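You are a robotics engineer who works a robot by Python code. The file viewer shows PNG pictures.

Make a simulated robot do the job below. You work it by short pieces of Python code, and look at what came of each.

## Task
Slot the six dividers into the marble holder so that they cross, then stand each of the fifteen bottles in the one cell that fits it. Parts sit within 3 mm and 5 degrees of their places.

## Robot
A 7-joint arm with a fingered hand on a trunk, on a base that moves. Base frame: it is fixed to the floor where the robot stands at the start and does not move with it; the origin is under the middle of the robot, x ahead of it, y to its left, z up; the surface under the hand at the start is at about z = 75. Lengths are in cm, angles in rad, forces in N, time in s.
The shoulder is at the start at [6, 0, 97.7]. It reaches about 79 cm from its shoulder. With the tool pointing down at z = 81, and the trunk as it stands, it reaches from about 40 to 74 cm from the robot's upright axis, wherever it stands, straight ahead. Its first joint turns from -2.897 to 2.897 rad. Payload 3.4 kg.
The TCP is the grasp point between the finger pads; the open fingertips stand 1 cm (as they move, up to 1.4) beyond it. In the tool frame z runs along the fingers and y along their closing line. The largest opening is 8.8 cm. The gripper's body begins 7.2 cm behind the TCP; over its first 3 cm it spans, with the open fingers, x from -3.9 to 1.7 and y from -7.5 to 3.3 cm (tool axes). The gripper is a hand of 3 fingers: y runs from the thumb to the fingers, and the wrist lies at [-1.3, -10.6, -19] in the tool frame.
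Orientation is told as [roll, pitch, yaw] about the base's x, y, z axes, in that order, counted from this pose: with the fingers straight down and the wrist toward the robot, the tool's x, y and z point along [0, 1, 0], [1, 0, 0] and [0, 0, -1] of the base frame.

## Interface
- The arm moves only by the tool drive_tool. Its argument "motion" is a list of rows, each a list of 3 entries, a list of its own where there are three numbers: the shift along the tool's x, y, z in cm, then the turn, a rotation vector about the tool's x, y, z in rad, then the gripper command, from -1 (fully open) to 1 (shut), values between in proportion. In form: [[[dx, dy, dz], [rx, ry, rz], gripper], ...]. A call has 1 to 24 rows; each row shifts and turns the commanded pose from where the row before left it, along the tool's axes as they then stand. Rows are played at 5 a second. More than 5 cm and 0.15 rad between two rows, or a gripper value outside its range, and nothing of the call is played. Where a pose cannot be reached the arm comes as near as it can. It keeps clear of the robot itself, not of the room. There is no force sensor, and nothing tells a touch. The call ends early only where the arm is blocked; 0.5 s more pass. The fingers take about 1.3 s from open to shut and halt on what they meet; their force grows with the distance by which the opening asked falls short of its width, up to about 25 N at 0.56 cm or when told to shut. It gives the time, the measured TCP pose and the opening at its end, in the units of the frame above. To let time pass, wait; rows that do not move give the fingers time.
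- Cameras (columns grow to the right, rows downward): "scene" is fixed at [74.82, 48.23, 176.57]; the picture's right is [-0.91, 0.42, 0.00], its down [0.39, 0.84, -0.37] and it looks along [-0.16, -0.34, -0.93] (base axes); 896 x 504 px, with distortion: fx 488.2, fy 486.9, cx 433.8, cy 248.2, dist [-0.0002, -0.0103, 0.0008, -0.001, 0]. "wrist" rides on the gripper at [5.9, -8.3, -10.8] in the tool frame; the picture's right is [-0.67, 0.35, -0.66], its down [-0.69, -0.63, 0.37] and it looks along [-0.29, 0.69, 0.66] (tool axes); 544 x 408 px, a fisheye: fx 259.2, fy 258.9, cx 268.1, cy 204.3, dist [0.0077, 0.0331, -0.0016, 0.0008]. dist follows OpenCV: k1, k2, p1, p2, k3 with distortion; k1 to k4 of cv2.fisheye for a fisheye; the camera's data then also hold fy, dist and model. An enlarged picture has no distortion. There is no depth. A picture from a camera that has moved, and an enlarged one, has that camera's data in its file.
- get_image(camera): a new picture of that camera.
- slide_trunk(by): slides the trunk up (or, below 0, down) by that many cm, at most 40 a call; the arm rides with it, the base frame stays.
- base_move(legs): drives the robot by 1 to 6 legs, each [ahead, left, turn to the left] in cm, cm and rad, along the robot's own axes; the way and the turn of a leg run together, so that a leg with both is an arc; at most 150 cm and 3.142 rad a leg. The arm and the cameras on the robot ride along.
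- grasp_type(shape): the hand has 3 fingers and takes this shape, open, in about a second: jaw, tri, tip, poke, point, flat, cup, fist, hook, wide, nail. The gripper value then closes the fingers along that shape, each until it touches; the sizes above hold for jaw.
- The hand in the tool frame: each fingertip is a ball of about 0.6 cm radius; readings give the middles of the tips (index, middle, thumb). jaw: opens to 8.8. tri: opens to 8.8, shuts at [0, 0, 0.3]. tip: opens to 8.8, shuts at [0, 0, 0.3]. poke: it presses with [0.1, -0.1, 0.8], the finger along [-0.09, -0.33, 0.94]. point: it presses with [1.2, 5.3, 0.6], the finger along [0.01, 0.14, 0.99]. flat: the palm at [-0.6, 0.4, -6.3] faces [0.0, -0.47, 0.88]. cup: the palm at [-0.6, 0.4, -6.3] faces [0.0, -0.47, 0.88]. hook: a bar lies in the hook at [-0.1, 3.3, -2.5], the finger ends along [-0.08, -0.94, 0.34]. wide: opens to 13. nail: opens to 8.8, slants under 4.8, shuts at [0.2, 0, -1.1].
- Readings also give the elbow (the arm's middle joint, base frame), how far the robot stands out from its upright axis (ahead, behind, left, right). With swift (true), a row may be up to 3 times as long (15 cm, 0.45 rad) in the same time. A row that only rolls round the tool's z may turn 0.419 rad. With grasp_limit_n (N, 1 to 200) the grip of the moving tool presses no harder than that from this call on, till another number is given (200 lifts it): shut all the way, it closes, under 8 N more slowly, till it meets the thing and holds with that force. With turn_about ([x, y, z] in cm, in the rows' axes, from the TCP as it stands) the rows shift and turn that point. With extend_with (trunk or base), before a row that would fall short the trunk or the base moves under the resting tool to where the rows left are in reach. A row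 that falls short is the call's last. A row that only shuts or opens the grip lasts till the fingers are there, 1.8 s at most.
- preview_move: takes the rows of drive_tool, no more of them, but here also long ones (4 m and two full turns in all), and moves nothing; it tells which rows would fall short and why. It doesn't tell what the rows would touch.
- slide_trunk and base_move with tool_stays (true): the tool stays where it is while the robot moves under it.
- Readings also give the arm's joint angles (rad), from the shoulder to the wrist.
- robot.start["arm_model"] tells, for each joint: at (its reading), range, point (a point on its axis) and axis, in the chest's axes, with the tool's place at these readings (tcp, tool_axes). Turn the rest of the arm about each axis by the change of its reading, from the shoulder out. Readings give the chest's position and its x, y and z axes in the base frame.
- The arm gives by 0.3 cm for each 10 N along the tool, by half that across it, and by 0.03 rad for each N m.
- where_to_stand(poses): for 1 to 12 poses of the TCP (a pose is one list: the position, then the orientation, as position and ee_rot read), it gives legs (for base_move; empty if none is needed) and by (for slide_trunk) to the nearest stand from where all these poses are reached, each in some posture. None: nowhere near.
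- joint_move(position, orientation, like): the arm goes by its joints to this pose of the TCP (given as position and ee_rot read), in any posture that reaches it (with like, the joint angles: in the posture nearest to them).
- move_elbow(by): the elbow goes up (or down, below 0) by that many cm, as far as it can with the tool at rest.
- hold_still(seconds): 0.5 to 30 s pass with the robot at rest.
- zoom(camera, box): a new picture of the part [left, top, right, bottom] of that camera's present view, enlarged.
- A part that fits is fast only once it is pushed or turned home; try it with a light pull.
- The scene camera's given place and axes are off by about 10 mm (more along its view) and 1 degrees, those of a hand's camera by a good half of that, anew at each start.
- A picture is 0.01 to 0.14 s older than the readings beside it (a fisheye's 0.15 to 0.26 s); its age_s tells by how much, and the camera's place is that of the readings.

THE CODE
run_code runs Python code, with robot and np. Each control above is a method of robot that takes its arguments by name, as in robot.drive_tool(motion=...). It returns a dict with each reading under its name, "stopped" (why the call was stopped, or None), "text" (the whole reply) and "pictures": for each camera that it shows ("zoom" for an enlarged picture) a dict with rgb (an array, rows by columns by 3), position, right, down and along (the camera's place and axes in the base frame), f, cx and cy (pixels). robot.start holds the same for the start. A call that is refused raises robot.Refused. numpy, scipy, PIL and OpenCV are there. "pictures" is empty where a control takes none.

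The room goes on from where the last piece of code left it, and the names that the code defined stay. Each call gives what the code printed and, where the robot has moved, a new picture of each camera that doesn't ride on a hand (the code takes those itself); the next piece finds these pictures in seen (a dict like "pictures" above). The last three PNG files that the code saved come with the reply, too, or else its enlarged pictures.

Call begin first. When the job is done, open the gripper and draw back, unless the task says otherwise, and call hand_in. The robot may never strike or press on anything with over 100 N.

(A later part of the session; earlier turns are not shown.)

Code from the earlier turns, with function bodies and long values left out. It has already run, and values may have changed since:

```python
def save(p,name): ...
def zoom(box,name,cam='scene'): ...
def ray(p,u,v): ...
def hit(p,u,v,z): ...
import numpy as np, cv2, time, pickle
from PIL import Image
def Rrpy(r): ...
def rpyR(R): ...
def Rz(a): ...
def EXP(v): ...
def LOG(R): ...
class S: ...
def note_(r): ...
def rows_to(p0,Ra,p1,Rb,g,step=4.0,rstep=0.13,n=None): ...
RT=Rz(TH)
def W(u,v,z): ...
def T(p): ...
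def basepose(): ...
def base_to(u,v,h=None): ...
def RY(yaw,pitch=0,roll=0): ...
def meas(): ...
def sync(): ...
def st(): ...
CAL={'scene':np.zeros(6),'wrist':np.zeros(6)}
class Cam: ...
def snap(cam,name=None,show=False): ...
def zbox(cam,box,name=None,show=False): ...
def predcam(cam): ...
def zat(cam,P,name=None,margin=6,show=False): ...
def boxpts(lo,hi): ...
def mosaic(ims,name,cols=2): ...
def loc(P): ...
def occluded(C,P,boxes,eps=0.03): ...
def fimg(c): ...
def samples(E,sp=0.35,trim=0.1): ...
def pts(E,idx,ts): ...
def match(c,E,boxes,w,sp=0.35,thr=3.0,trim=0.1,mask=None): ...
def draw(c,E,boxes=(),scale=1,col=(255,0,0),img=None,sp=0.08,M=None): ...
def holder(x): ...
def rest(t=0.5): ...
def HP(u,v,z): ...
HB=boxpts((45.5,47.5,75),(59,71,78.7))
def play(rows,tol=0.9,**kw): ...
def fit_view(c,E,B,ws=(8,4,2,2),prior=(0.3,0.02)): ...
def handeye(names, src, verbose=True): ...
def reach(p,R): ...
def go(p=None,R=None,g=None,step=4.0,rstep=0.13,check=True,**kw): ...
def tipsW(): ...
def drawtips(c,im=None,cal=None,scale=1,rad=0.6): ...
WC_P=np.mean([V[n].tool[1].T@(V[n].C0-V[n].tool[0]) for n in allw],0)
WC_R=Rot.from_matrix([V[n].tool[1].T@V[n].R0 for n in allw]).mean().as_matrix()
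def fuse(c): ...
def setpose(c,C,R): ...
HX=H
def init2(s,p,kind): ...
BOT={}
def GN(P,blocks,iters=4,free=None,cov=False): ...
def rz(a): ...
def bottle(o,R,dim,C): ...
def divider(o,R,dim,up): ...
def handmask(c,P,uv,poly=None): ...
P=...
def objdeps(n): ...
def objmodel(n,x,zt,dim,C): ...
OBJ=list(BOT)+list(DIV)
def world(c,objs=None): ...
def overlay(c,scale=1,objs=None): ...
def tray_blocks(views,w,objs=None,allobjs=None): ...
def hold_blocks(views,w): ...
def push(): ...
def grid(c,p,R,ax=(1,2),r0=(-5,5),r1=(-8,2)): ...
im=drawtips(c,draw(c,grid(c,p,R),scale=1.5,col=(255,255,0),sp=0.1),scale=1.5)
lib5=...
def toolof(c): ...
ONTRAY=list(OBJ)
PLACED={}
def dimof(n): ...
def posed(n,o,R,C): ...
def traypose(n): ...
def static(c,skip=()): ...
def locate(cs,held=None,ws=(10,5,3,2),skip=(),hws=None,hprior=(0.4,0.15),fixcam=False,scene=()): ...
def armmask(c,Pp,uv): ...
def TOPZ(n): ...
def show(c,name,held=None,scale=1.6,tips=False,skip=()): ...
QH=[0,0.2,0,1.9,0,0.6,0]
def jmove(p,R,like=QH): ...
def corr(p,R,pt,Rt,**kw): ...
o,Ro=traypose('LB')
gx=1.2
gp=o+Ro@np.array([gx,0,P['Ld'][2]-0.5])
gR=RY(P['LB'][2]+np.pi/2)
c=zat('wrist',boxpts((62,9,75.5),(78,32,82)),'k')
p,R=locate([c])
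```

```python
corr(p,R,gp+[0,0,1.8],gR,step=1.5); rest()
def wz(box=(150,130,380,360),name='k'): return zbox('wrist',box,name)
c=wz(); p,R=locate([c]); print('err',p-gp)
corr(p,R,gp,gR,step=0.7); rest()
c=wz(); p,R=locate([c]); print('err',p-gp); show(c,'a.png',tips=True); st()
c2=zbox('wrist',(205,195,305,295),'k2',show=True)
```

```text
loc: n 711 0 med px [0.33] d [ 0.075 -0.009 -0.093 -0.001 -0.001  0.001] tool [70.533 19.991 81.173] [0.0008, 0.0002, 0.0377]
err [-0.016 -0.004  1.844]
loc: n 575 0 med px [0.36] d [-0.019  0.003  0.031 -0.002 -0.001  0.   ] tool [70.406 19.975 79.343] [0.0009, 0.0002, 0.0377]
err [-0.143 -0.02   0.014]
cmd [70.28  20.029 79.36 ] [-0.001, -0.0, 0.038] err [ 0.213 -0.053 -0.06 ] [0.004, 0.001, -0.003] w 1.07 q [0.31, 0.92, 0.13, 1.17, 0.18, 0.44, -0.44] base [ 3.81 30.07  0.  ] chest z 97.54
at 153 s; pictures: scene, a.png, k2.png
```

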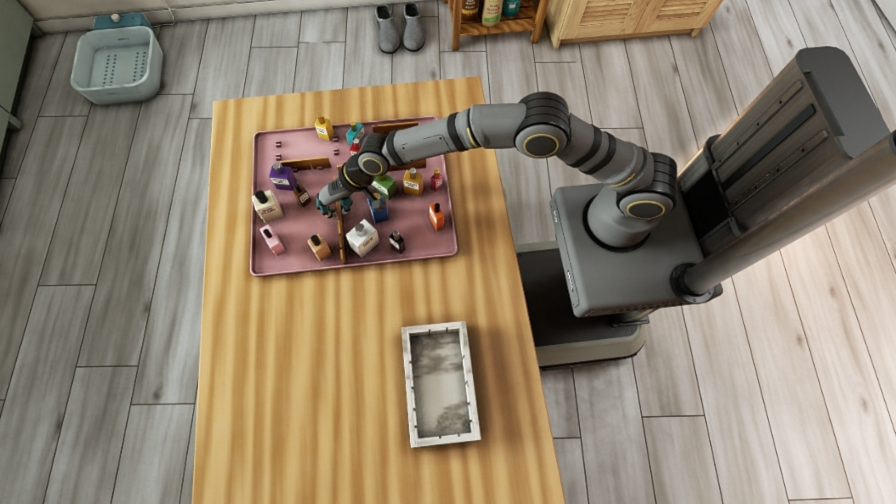

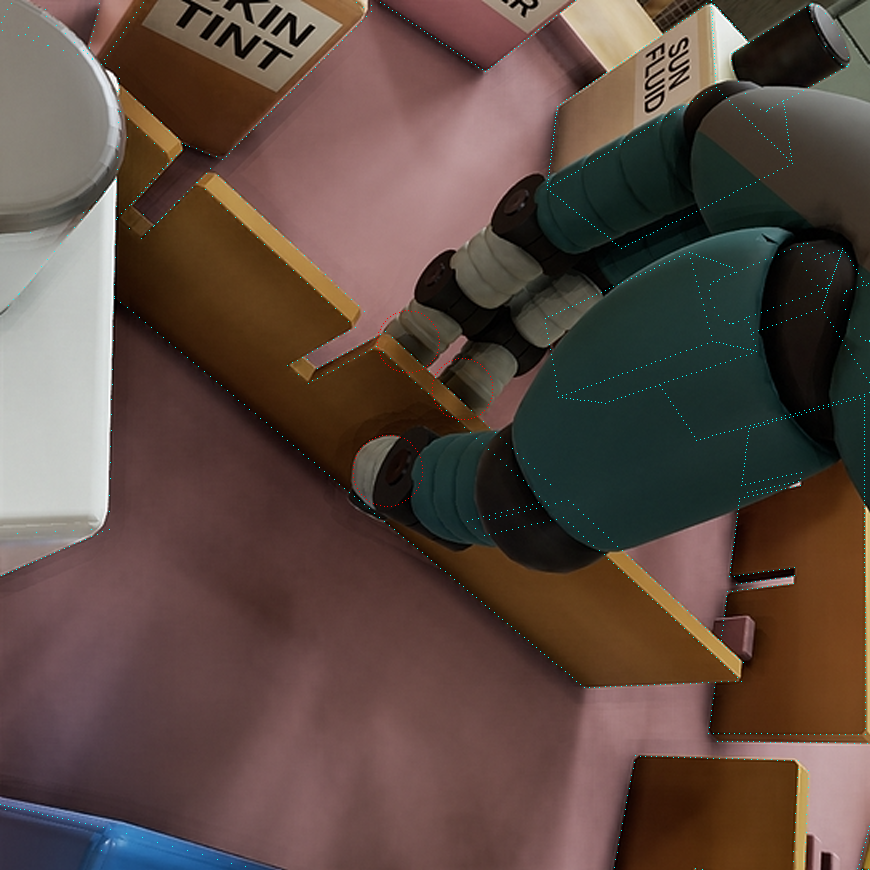

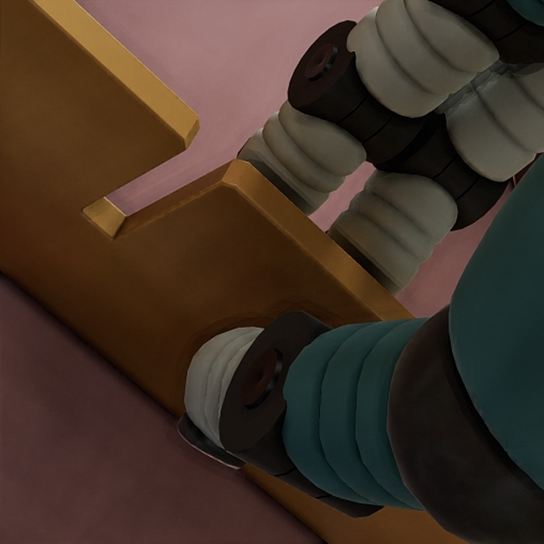

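```python
go(S.p+[0.13,0,0]); 
r=go(g=1.0); r=rest(); print(r['grip_width'],r['fingertips'])
ONTRAY.remove('LB')
c=wz(); p,R=toolof(c); o,Ro=traypose('LB'); held=('LB',R.T@(o-p),R.T@Ro)
p,R,held,o,Ro=locate([c],held); print(o-traypose('LB')[0],LOG(Ro@traypose('LB')[1].T),held[1],LOG(held[2]@np.diag([-1,1,-1]).T))
show(c,'a.png',('LB',o,Ro))
go(S.p+[0,0,2],step=0.7); r=rest(); print(r['grip_width'],r['fingertips'])
c=wz(); p,R,held,o,Ro=locate([c],held); print(o-traypose('LB')[0],LOG(Ro@traypose('LB')[1].T),held[1],LOG(held[2]@np.diag([-1,1,-1]).T))
show(c,'b.png',('LB',o,Ro));
```

```text
0.0 [[0.78, 0.33, 0.37], [-0.6, 0.64, 0.28], [-0.11, -0.5, 0.16]]
loc: n 375 143 med px [0.81, 0.34] d [ 0.087  0.051 -0.054 -0.002  0.001  0.002] tool [70.548 20.087 79.313] [0.001, 0.0009, 0.0379]
[ 0.218 -0.103 -0.274] [ 0.003 -0.001  0.006] [0.993 0.217 4.086] [-0.002  0.002 -0.006]
0.0 [[0.78, 0.33, 0.37], [-0.71, 0.58, 0.34], [-0.11, -0.5, 0.16]]
loc: n 446 123 med px [0.6, 0.36] d [-0.021  0.014 -0.076  0.     0.001  0.002] tool [70.528 20.024 81.341] [0.0021, 0.0014, 0.0395]
[ 0.159 -0.098  1.88 ] [ 0.019 -0.052  0.03 ] [1.058 0.183 3.962] [-0.054  0.015 -0.028]
at 157 s; pictures: scene, a.png, b.png
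```

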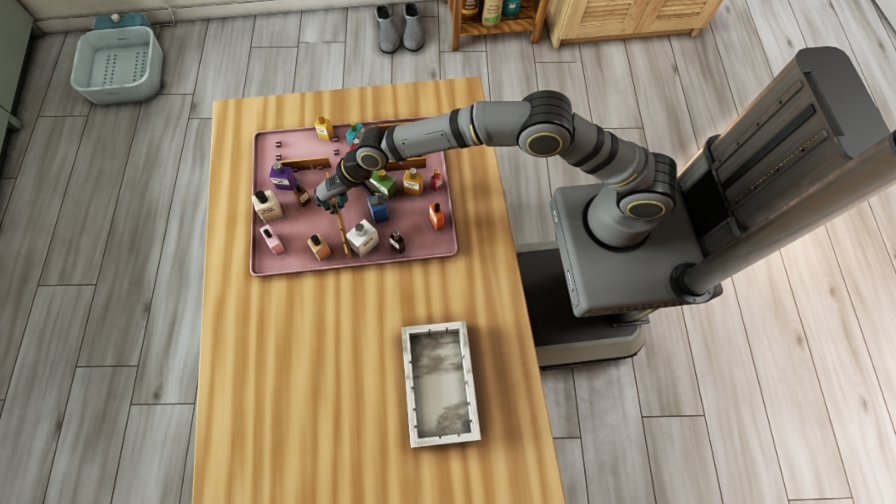

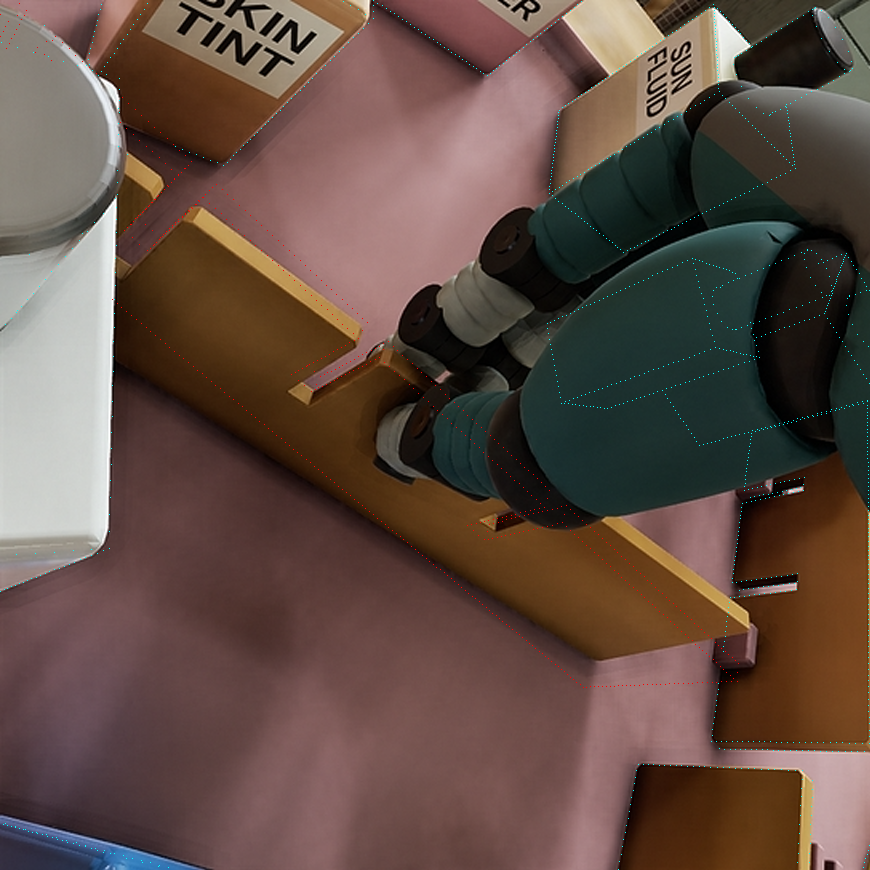

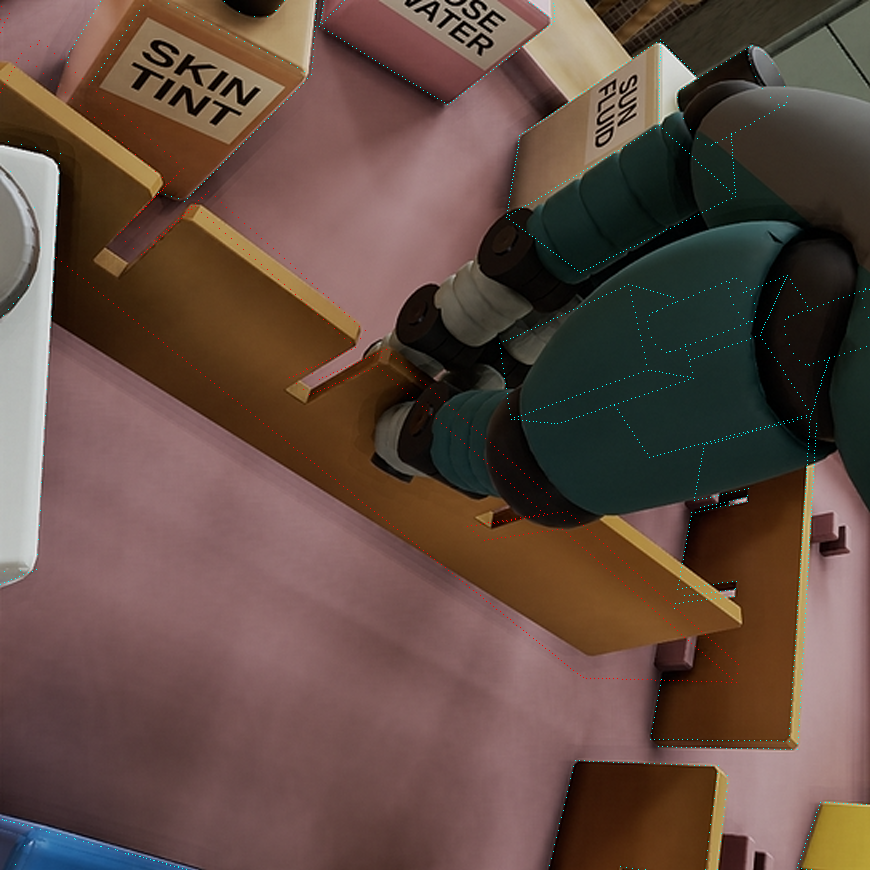

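```python
lib6=r'''
def fit_held(cs,held,starts=None,ws=(14,8,4,2),verbose=True):
    n=held[0]; p,R=toolof(cs[0]); top=np.array([0,0,TOPZ(n)]); best=None; res=[]
    SB=[static(c)[1] for c in cs]
    # keep only occluders near the object
    oc=p+R@held[1]; SB=[[b for b in B if np.linalg.norm(b[0]-oc)<16 and b[0][2]+b[2][2]>oc[2]-1] for B in SB]
    def hp_(h):
        Rh=held[2]@EXP(h[3:]); oh=held[1]+held[2]@top+h[:3]-Rh@top; return p+R@oh,R@Rh,oh,Rh
    for s0 in (starts or [np.zeros(6)]):
        Q={'h':np.array(s0,float)}
        for w in ws:
            bl=[(lambda h:h/np.r_[[0.3]*3,[0.3]*3],['h'],None)]; sc=0; tot=0
            for c,B0 in zip(cs,SB):
                C=c.pose()[0]; o,Ro,_,_=hp_(Q['h']); e,b=posed(n,o,Ro,C)
                M=match(c,e,b+B0,w,sp=0.25,thr=4,trim=0.12,mask=handmask)
                def fn(h,c=c,M=M,C=C,sg=max(0.7,w/3)):
                    o,Ro,_,_=hp_(h); e,_=posed(n,o,Ro,C); return ((c.proj(pts(e,M[0],M[1]))-M[2])*M[3]).sum(1)/sg
                if len(M[0]): bl.append((fn,['h'],M[4]*0.3))
            GN(Q,bl,2)
        sc=sum((wt/0.3*np.exp(-0.5*fn(Q['h'])**2)).sum() for fn,d,wt in bl[1:]); res.append(round(sc))
        if best is None or sc>best[0]: best=(sc,Q['h'].copy())
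    if verbose: print('scores',res,'h',best[1])
    o,Ro,oh,Rh=hp_(best[1]); return (n,oh,Rh)
def refit_obj(n,cs,ws=(8,4,2,2)):
    Q={'x':P[n].copy()}
    for w in ws:
        bl=[]
        for c in cs:
            C=c.pose()[0]; B=static(c,skip=(n,))[1]; e,b=objmodel(n,Q['x'],P['zt'],dimof(n),C); M=match(c,e,B+b,w,sp=0.2,thr=4,trim=0.12,mask=handmask)
            if len(M[0]): bl.append((lambda x,c=c,M=M,C=C,sg=max(.7,w/4):((c.proj(pts(objmodel(n,x,P['zt'],dimof(n),C)[0],M[0],M[1]))-M[2])*M[3]).sum(1)/sg,['x'],M[4]))
        GN(Q,bl,3)
    print(n,'moved',Q['x']-P[n],'n',sum(len(b[2]) for b in bl),'med',[round(float(np.median(abs(b[0](Q['x'])))*.7),2) for b in bl]); return Q['x']
'''
exec(lib6)
go(S.p+[0,0,10],step=2); r=rest(); print(r['grip_width'],r['fingertips'])
c=wz((90,90,380,380)); p,R=locate([c])
held=('LB',np.array([1.2,0,3.83]),np.diag([-1.,1,-1]))
held=fit_held([c],held,[[0,0,0,rx,0,rz_] for rx in (-.1,0,.1) for rz_ in (-.25,-.15,0,.15,.25)])
p,R,held,o,Ro=locate([c],held,ws=(3,2)); print(held[1],LOG(held[2]@np.diag([-1,1,-1]).T)); show(c,'a.png',('LB',o,Ro));
cs=zbox('scene',[320,185,470,270]); refit_obj('milk',[cs]);refit_obj('lash',[cs]); show(cs,'b.png',('LB',o,Ro),scale=1);
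```

```text
0.0 [[0.85, 0.48, 0.35], [-0.71, 0.58, 0.34], [-0.02, -0.53, 0.31]]
loc: n 1324 0 med px [0.29] d [-0.022  0.004 -0.1   -0.001  0.001  0.001] tool [70.483 19.907 91.339] [0.0017, 0.0008, 0.0382]
scores [48, 39, 68, 249, 62, 40, 36, 71, 252, 61, 40, 37, 60, 246, 56] h [-0.086 -0.108 -0.049 -0.107  0.029  0.132]
loc: n 1311 504 med px [0.16, 0.29] d [-0.02   0.004 -0.098 -0.001  0.001  0.   ] tool [70.484 19.908 91.34 ] [0.0018, 0.0008, 0.0382]
[ 1.191 -0.494  3.755] [ 0.107  0.029 -0.133]
milk moved [-0.016  0.007  0.001] n 279 med [0.21]
lash moved [-0.009  0.005 -0.   ] n 220 med [0.36]
at 159 s; pictures: scene, a.png, b.png
```

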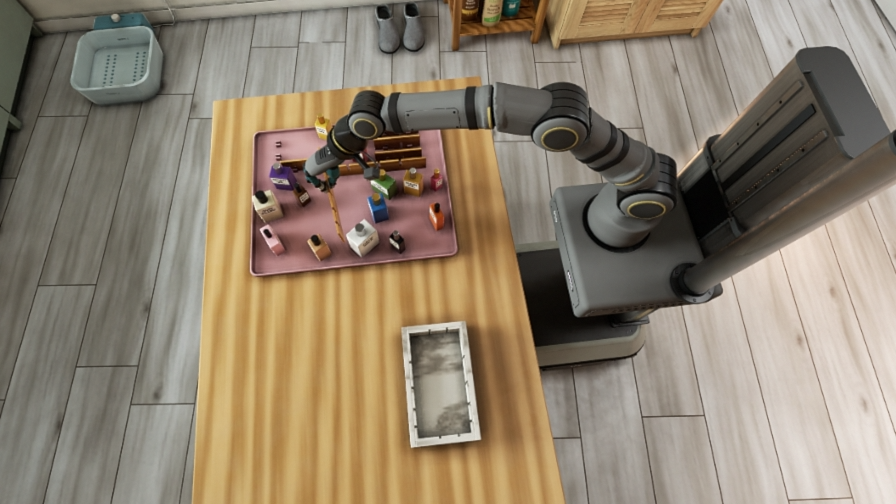

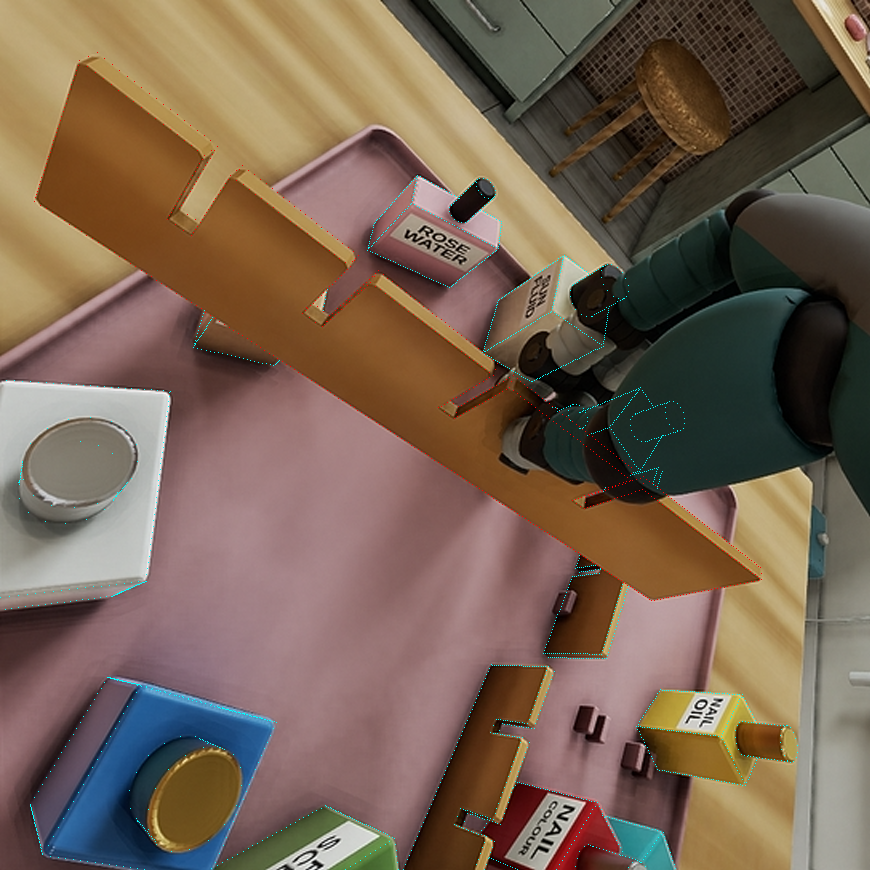

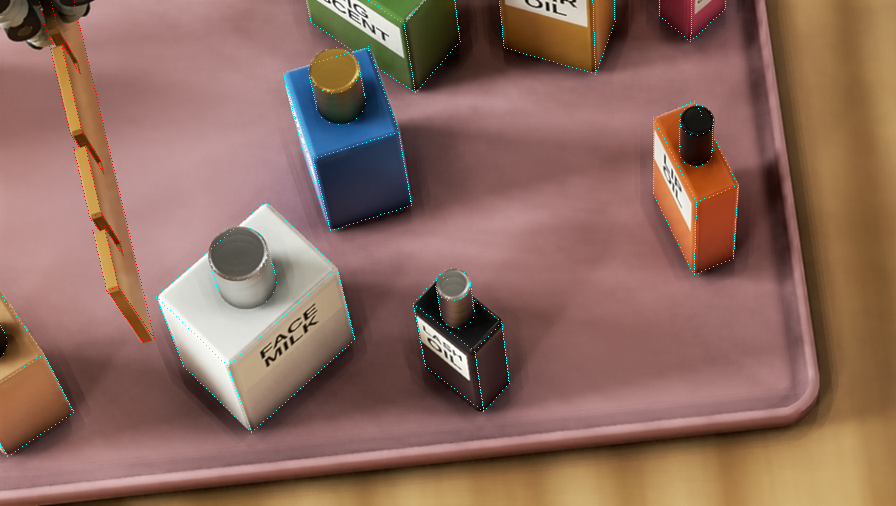

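```python
lib7=r'''
def tool_for(held,o,Ro):
    R=Ro@held[2].T; return o-R@held[1],R
def report(n,o,Ro,ot,Rt):
    if n in BOT: a,b=dimof(n)[:2]; loc=np.array([[a/2,b/2,0],[-a/2,-b/2,0],[0,0,dimof(n)[2]]])
    else: L=dimof(n)[0]; loc=np.array([[L/2,0,0],[-L/2,0,0],[0,0,dimof(n)[2]]])
    Rh=rz(HX[2]); e=((o+loc@Ro.T)-(ot+loc@Rt.T))@Rh
    print('  end+',e[0],'end-',e[1],'top',e[2],'rot',np.round(LOG(Ro@Rt.T),4).tolist()); return e
def obs(held,boxes=None,ws=(6,3,2),**kw):
    rest()
    cs=[zbox('wrist',b) for b in (boxes or [(90,90,380,380)])]
    out=locate(cs,held,ws=ws,**kw); S.cs=cs; return out
'''
exec(lib7)
go(S.p+[-14,6,3],step=3)
base_to(4,54,0)
ot=HP(HX[13],0,HX[9]); Rt=rz(HX[2]-np.pi/2)
pt,Rtool=tool_for(held,ot+[0,0,5],Rt); print(pt,rpyR(Rtool))
go(pt+[0,0,5],Rtool,step=3); go(pt,Rtool,step=2); st()
p,R,held,o,Ro=obs(held); print(held[1],LOG(held[2]@np.diag([-1,1,-1]).T)); report('LB',o,Ro,ot,Rt); show(S.cs[0],'a.png',('LB',o,Ro));
cs=zat('scene',HB); show(cs,'b.png',('LB',o,Ro),scale=1.5);
```

```text
base [ 3.74  53.627  0.007]
[53.118 58.128 85.073] [-0.022 -0.109 -0.142]
cmd [53.118 58.128 85.073] [-0.022, -0.109, -0.142] err [ 0.212 -0.175 -0.123] [0.002, 0.003, 0.0] w 0.0 q [-0.14, 0.16, 0.02, 2.22, -1.4, 0.23, 1.61] base [ 3.73 53.61  0.01] chest z 97.58
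loc: n 674 177 med px [0.93, 0.38] d [ 0.005  0.013  0.018  0.002 -0.001 -0.   ] tool [53.369 57.994 84.96 ] [-0.0199, -0.1064, -0.1414]
[ 1.233 -0.45   3.857] [ 0.123  0.022 -0.121]
  end+ [ 0.19  -0.088  4.825] end- [ 0.414 -0.089  4.76 ] top [ 0.379 -0.076  4.792] rot [-0.0029, 0.0178, -0.0108]
at 167 s; pictures: scene, a.png, b.png
```

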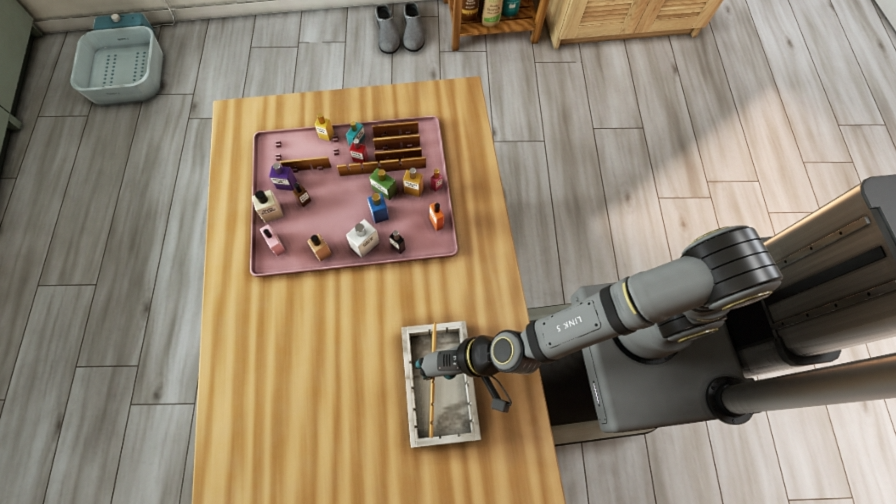

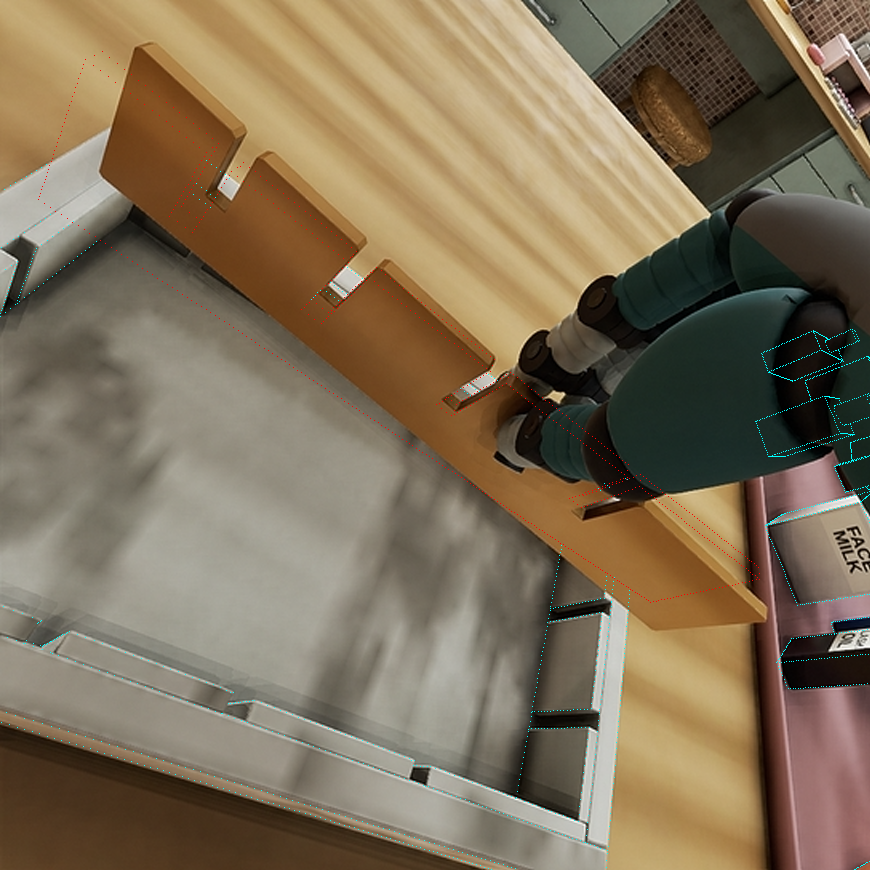

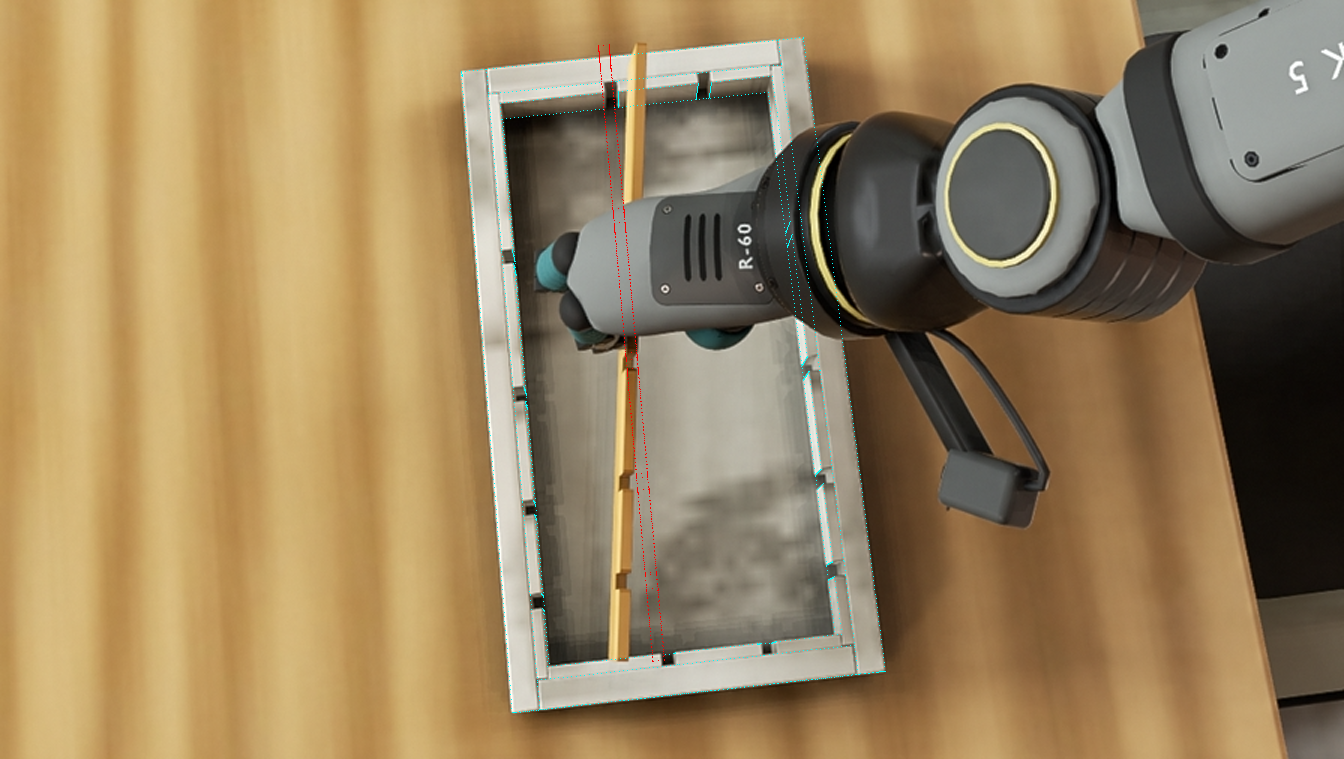

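```python
D0=np.diag([-1.,1,-1])
def hstr(held): return '%s %s'%(held[1],LOG(held[2]@D0.T))
def refit(held,box=(90,90,380,380),starts=None):
    c=zbox('wrist',box); locate([c],ws=(5,3,2))
    held=fit_held([c],held,starts or [[0,0,0,0,0,z] for z in (0,-.06,.06,-.13,.13)])
    out=locate([c],held,ws=(3,2)); S.cs=[c]; print('held',hstr(out[2]),S.last['fingertips']); return out
p,R,held,o,Ro=refit(held)
rest(3); p,R,held,o,Ro=refit(held)
go(S.p+[0,0,3],step=1); rest(1); p,R,held,o,Ro=refit(held)
report('LB',o,Ro,ot,Rt); show(S.cs[0],'a.png',('LB',o,Ro));
```

```text
loc: n 742 0 med px [0.38] d [ 0.017  0.029  0.018  0.001  0.    -0.   ] tool [53.373 58.005 84.957] [-0.0206, -0.1055, -0.1412]
scores [81, 278, 47, 280, 36] h [-0.036  0.008 -0.056  0.073 -0.018 -0.12 ]
loc: n 719 530 med px [0.24, 0.38] d [ 0.019  0.032  0.016  0.001  0.    -0.   ] tool [53.374 58.006 84.954] [-0.0207, -0.1054, -0.1412]
held [ 1.149 -0.185  3.817] [ 0.05   0.001 -0.002] [[0.85, 0.48, 0.35], [-0.77, 0.48, 0.27], [0.1, -0.52, 0.33]]
loc: n 771 0 med px [0.39] d [-0.001  0.021  0.025  0.002 -0.001 -0.   ] tool [53.364 58.004 84.967] [-0.0197, -0.1064, -0.1414]
scores [280, 277, 83, 186, 49] h [-0.02   0.09   0.012  0.006 -0.021 -0.061]
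loc: n 750 531 med px [0.22, 0.38] d [-0.     0.022  0.025  0.002 -0.001 -0.   ] tool [53.364 58.004 84.966] [-0.0197, -0.1064, -0.1414]
held [ 1.056 -0.077  3.828] [ 0.044 -0.021  0.059] [[0.69, 0.52, 0.4], [-0.61, 0.47, 0.31], [0.05, -0.51, 0.29]]
loc: n 1267 0 med px [0.41] d [-0.008 -0.05   0.022  0.001  0.     0.001] tool [53.16  57.917 87.961] [-0.0201, -0.1054, -0.1409]
scores [264, 98, 264, 54, 95] h [-0.005 -0.012  0.029 -0.008 -0.014  0.019]
loc: n 1247 527 med px [0.24, 0.4] d [-0.007 -0.049  0.018  0.001  0.     0.001] tool [53.162 57.917 87.959] [-0.0201, -0.1054, -0.1409]
held [ 1.004 -0.122  3.851] [ 0.053 -0.035  0.04 ] [[0.69, 0.52, 0.4], [-0.61, 0.47, 0.31], [0.05, -0.51, 0.29]]
  end+ [-1.426 -0.265  8.368] end- [ 2.193 -0.61   7.301] top [ 0.191 -0.178  7.823] rot [-0.0564, -0.049, -0.1736]
at 172 s; pictures: scene, a.png
```

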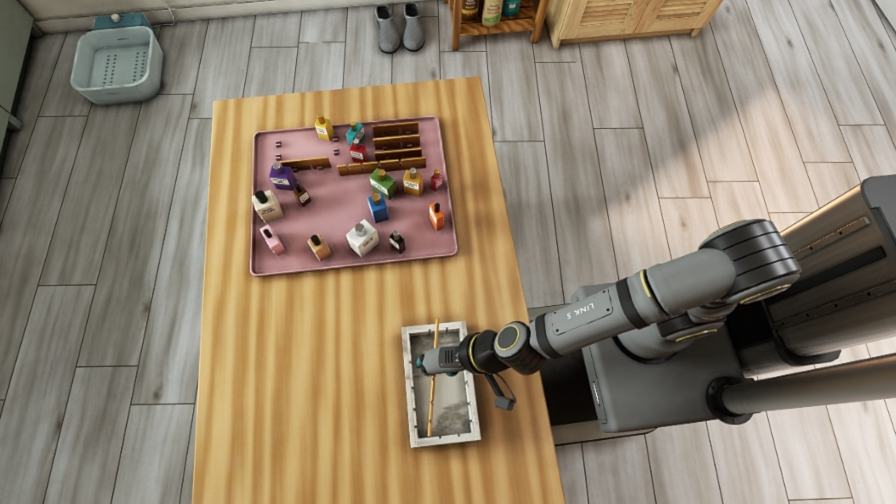

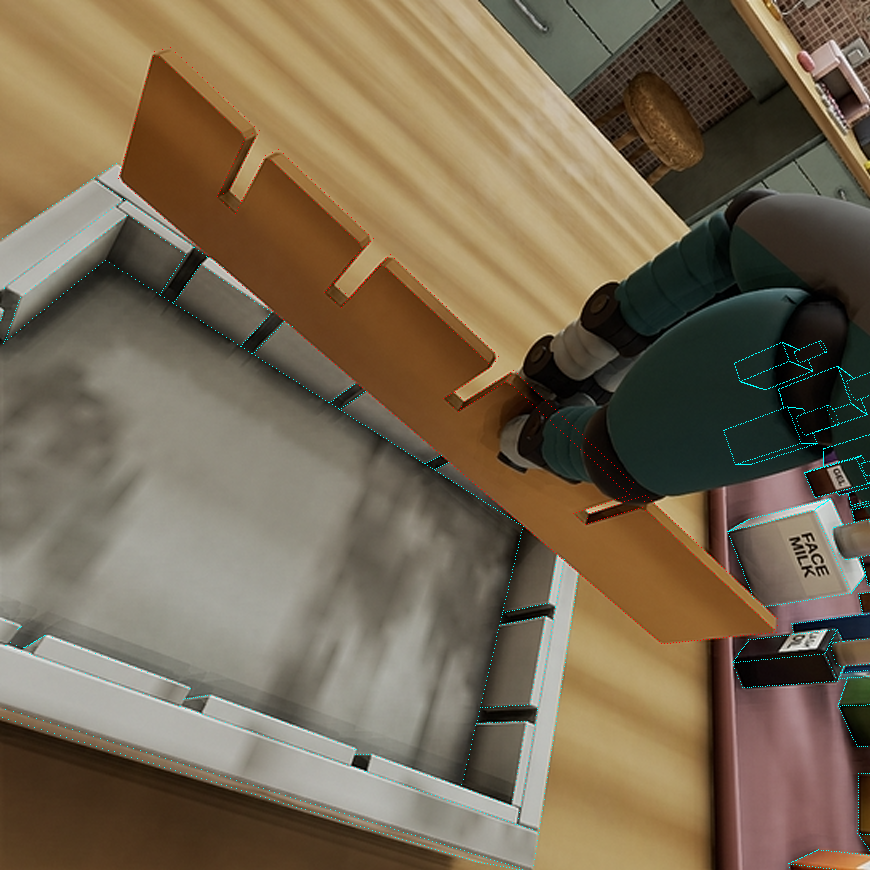

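```python
pt,Rtool=tool_for(held,ot+[0,0,4.5],Rt); corr(p,R,pt,Rtool,step=1.5,grasp_limit_n=10); st()
for k in range(4):
    rest(1); p,R,held,o,Ro=refit(held,starts=[[0,0,0,0,0,z] for z in (0,-.06,.06)]); 
report('LB',o,Ro,ot,Rt); show(S.cs[0],'a.png',('LB',o,Ro));
```

```text
cmd [53.104 58.312 84.693] [0.031, -0.057, 0.027] err [ 0.102 -0.074 -0.153] [-0.002, 0.003, -0.001] w 0.0 q [0.22, 0.18, 0.3, 2.2, -0.63, 0.09, 0.66] base [ 3.73 53.61  0.01] chest z 97.58
loc: n 741 0 med px [0.34] d [ 0.098 -0.046  0.093  0.001  0.003  0.001] tool [53.269 58.18  84.556] [0.0309, -0.0516, 0.0237]
scores [61, 48, 192] h [-0.073 -0.162 -0.063 -0.032  0.059  0.147]
loc: n 691 504 med px [0.21, 0.31] d [ 0.104 -0.05   0.095  0.001  0.003  0.001] tool [53.273 58.177 84.556] [0.031, -0.0515, 0.0236]
held [ 1.128 -0.384  3.815] [ 0.074  0.023 -0.105] [[0.82, 0.39, 0.38], [-0.64, 0.6, 0.38], [-0.08, -0.59, 0.23]]
loc: n 739 0 med px [0.37] d [ 0.099 -0.047  0.091  0.001  0.003  0.001] tool [53.269 58.179 84.554] [0.031, -0.0515, 0.0236]
scores [265, 267, 170] h [ 0.037  0.035  0.012  0.003 -0.005 -0.035]
loc: n 680 525 med px [0.22, 0.33] d [ 0.104 -0.05   0.093  0.001  0.003  0.001] tool [53.272 58.177 84.554] [0.031, -0.0514, 0.0236]
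held [ 1.148 -0.338  3.823] [ 0.071  0.018 -0.07 ] [[0.82, 0.39, 0.38], [-0.72, 0.58, 0.39], [0.07, -0.54, 0.26]]
loc: n 691 0 med px [0.36] d [ 0.096 -0.049  0.09   0.     0.003  0.001] tool [53.268 58.183 84.553] [0.0308, -0.0514, 0.0237]
scores [270, 270, 83] h [-0.028  0.063  0.018 -0.003 -0.01  -0.059]
loc: n 665 523 med px [0.24, 0.35] d [ 0.1   -0.053  0.094  0.001  0.003  0.001] tool [53.272 58.18  84.555] [0.0309, -0.0514, 0.0237]
held [ 1.085 -0.284  3.838] [ 0.074  0.006 -0.011] [[0.82, 0.39, 0.38], [-0.75, 0.51, 0.27], [0.07, -0.54, 0.26]]
loc: n 694 0 med px [0.35] d [ 0.097 -0.046  0.087  0.     0.003  0.001] tool [53.267 58.179 84.55 ] [0.0308, -0.0515, 0.0237]
scores [271, 266, 268] h [ 0.001  0.003  0.005 -0.    -0.    -0.   ]
loc: n 666 529 med px [0.24, 0.36] d [ 0.102 -0.048  0.092  0.001  0.003  0.001] tool [53.27  58.177 84.553] [0.0309, -0.0514, 0.0236]
held [ 1.086 -0.283  3.839] [ 0.074  0.006 -0.011] [[0.86, 0.53, 0.56], [-0.82, 0.68, 0.37], [0.07, -0.54, 0.26]]
  end+ [0.441 0.161 4.098] end- [-0.528  0.125  4.86 ] top [ 0.059 -0.01   4.475] rot [0.0363, 0.0225, 0.047]
at 177 s; pictures: scene, a.png
```

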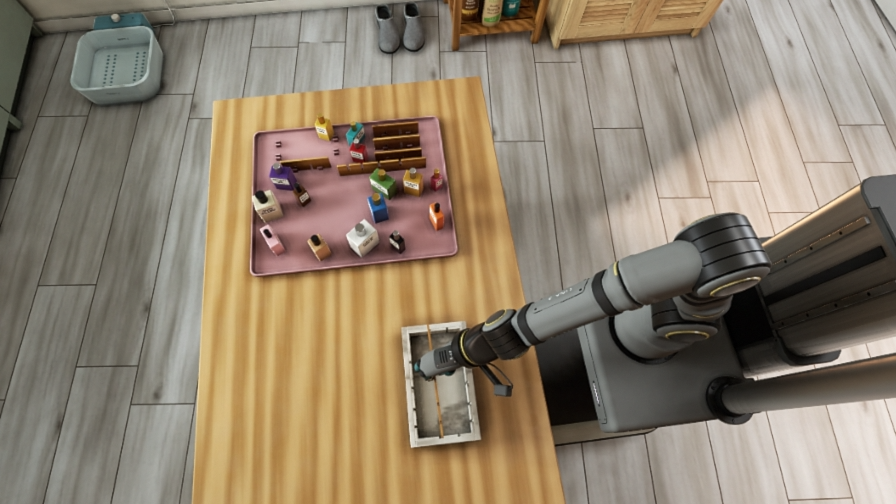

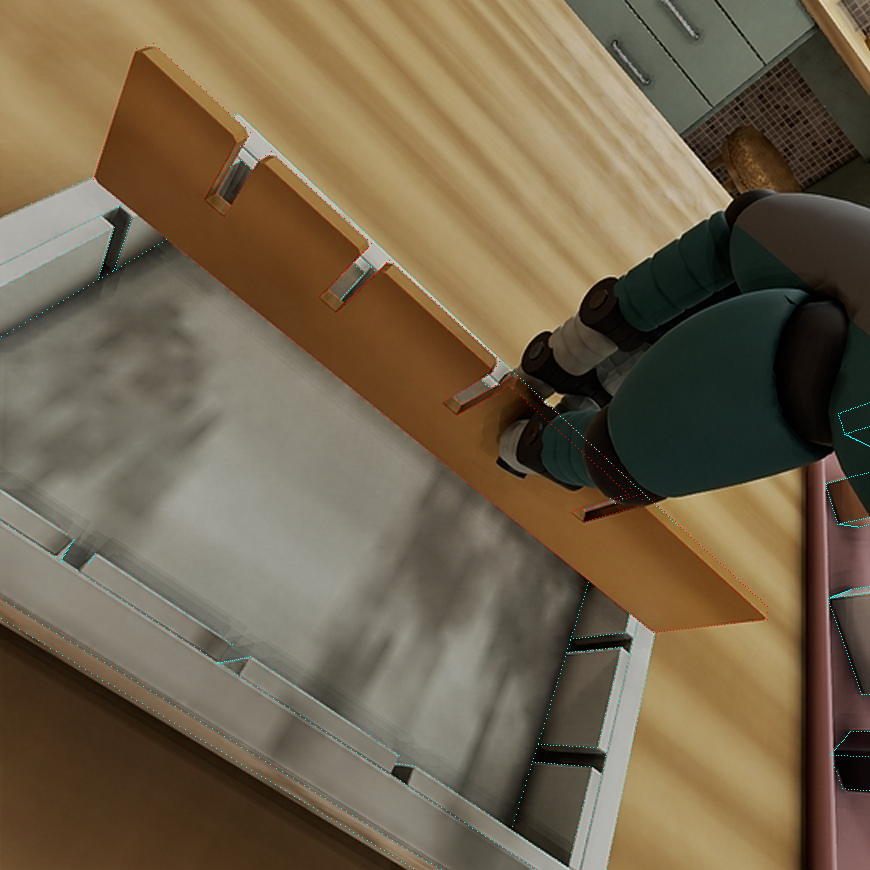

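```python
def track(held,n=8,dt=0.5,move=None):
    for k in range(n):
        if move is not None: go(S.p+move[k%len(move)])
        else: rest(dt)
        c=zbox('wrist',(90,90,380,380)); held=fit_held([c],held,[[0,0,0,0,0,z] for z in (0,-.07,.07)],verbose=False)
        print(S.last['time_s'],hstr(held),S.last['grip_width'])
    return held
held=track(held,8,1.0)
held=track(held,4,move=[np.array([0,0,1.]),np.array([0,0,-1.])])
```

```text
178.0 [ 1.015 -0.381  3.879] [ 0.099 -0.008 -0.032] 0.0
179.0 [ 1.015 -0.381  3.88 ] [ 0.099 -0.008 -0.032] 0.0
180.0 [ 1.014 -0.381  3.878] [ 0.099 -0.008 -0.032] 0.0
181.0 [ 1.09  -0.445  3.841] [ 0.103  0.011 -0.062] 0.0
182.0 [ 1.097 -0.446  3.84 ] [ 0.103  0.012 -0.064] 0.0
183.0 [ 1.097 -0.446  3.84 ] [ 0.103  0.012 -0.064] 0.0
184.0 [ 1.044 -0.422  3.84 ] [ 0.089 -0.005 -0.048] 0.0
185.0 [ 1.044 -0.422  3.84 ] [ 0.089 -0.005 -0.048] 0.0
185.7 [ 1.044 -0.417  3.842] [ 0.088 -0.005 -0.047] 0.0
186.3 [ 1.041 -0.414  3.844] [ 0.087 -0.006 -0.048] 0.0
186.9 [ 1.034 -0.41   3.849] [ 0.087 -0.008 -0.047] 0.0
187.5 [ 1.035 -0.407  3.848] [ 0.086 -0.008 -0.047] 0.0
at 187 s; pictures: scene, 324_zoom.png, 326_zoom.png, 328_zoom.png
```

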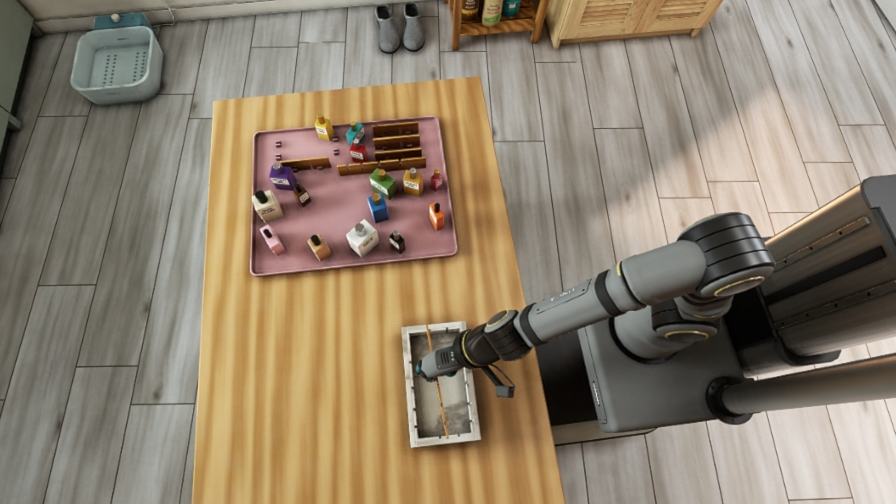

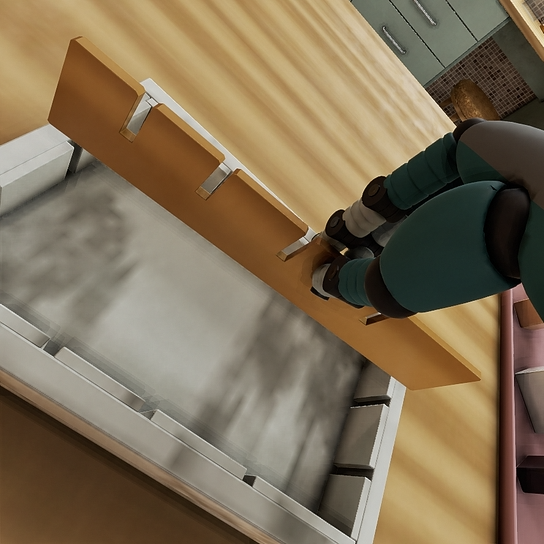

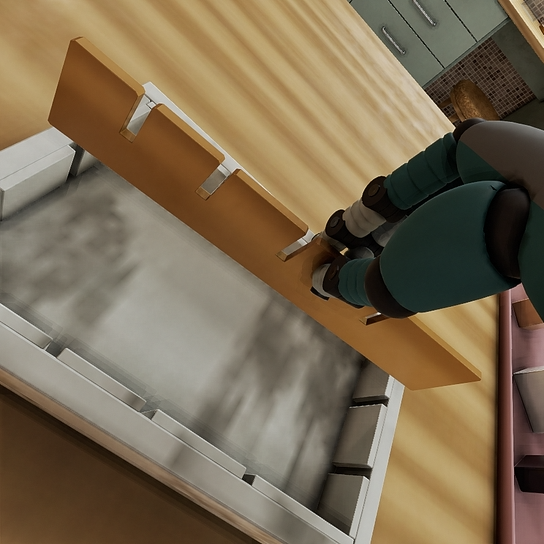

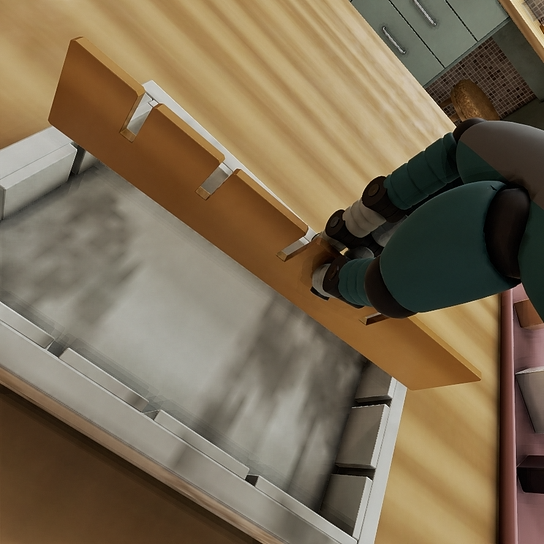

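```python
go(S.p+[0,0,2.5])
r=robot.slide_trunk(by=-10,tool_stays=True); S.last=r; sync(); note_(r); st()
def align(held,ot,Rt,dz,tol=(0.03,0.05),maxit=6,box=(90,90,380,380),starts=None,step=1.0):
    n=held[0]
    for it in range(maxit):
        rest(); c=zbox('wrist',box); locate_q([c],ws=(5,3))
        held=fit_held([c],held,starts or [[0,0,0,0,0,z] for z in (0,-.06,.06)],verbose=False)
        p,R,held,o,Ro=locate_q([c],held,ws=(3,2)); S.cs=[c]
        e=report(n,o,Ro,ot+[0,0,dz],Rt); 
        lat=np.abs(e[:2,:2]@(rz(HX[2]).T@Rt)[:2,1]).max(); lon=np.abs(e[:2,:2]@(rz(HX[2]).T@Rt)[:2,0]).max()
        if lat<tol[0] and lon<tol[1] and np.abs(e[:2,2]).max()<0.12 and np.abs(e[2,:2]).max()<0.08: return True,p,R,held,o,Ro
        if it==maxit-1: break
        corr(p,R,*tool_for(held,ot+[0,0,dz],Rt),step=step)
    return False,p,R,held,o,Ro
import io,contextlib
def locate_q(*a,**k):
    f=io.StringIO()
    with contextlib.redirect_stdout(f): out=locate(*a,**k)
    S.msg=f.getvalue().strip(); return out
ok,p,R,held,o,Ro=align(held,ot,Rt,4.2,tol=(.1,.1),maxit=3)
ok,p,R,held,o,Ro=align(held,ot,Rt,3.35); print(ok,hstr(held),S.msg)
cs=zat('scene',HB); show(cs,'b.png',('LB',o,Ro),scale=1.5);show(S.cs[0],'a.png',('LB',o,Ro));
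```

```text
cmd [53.074 58.321 86.94 ] [0.029, -0.053, 0.022] err [0. 0. 0.] [0.0, 0.0, 0.0] w 0.0 q [0.65, -0.09, 0.7, 2.02, 0.11, 0.49, -0.02] base [ 3.73 53.61  0.01] chest z 87.54
  end+ [0.52  0.24  2.592] end- [-0.85   0.193  2.915] top [-0.158  0.15   2.753] rot [0.0155, 0.001, 0.0659]
  end+ [ 0.027 -0.073  0.005] end- [ 0.016 -0.073  0.016] top [-0.019 -0.075  0.011] rot [0.0004, -0.0095, 0.0005]
  end+ [ 0.025 -0.075  0.863] end- [ 0.012 -0.075  0.865] top [-0.022 -0.075  0.864] rot [0.0, -0.0094, 0.0006]
  end+ [ 0.013  0.07  -0.184] end- [-0.113  0.066  0.19 ] top [ 0.    -0.009  0.002] rot [0.018, 0.0113, 0.0062]
  end+ [0.049 0.    0.077] end- [0.092 0.    0.049] top [0.09  0.006 0.063] rot [-0.0013, 0.0044, -0.002]
  end+ [-0.045 -0.04   0.211] end- [ 0.2   -0.045 -0.217] top [ 0.057  0.047 -0.004] rot [-0.0206, -0.0046, -0.0117]
  end+ [ 0.423 -0.151  0.069] end- [-0.513 -0.173 -0.134] top [-0.071 -0.121 -0.033] rot [-0.0097, -0.0056, 0.045]
  end+ [-0.064  0.06  -0.051] end- [-0.125  0.06  -0.079] top [-0.093  0.066 -0.065] rot [-0.0014, 0.0003, 0.0029]
False [ 0.877 -0.317  3.912] [ 0.054 -0.029 -0.068] loc: n 749 528 med px [0.17, 0.36] d [ 0.067  0.009 -0.056  0.     0.002 -0.   ] tool [53.137 58.298 83.442] [0.0296, -0.0529, -0.0769]
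at 200 s; pictures: scene, b.png, a.png
```

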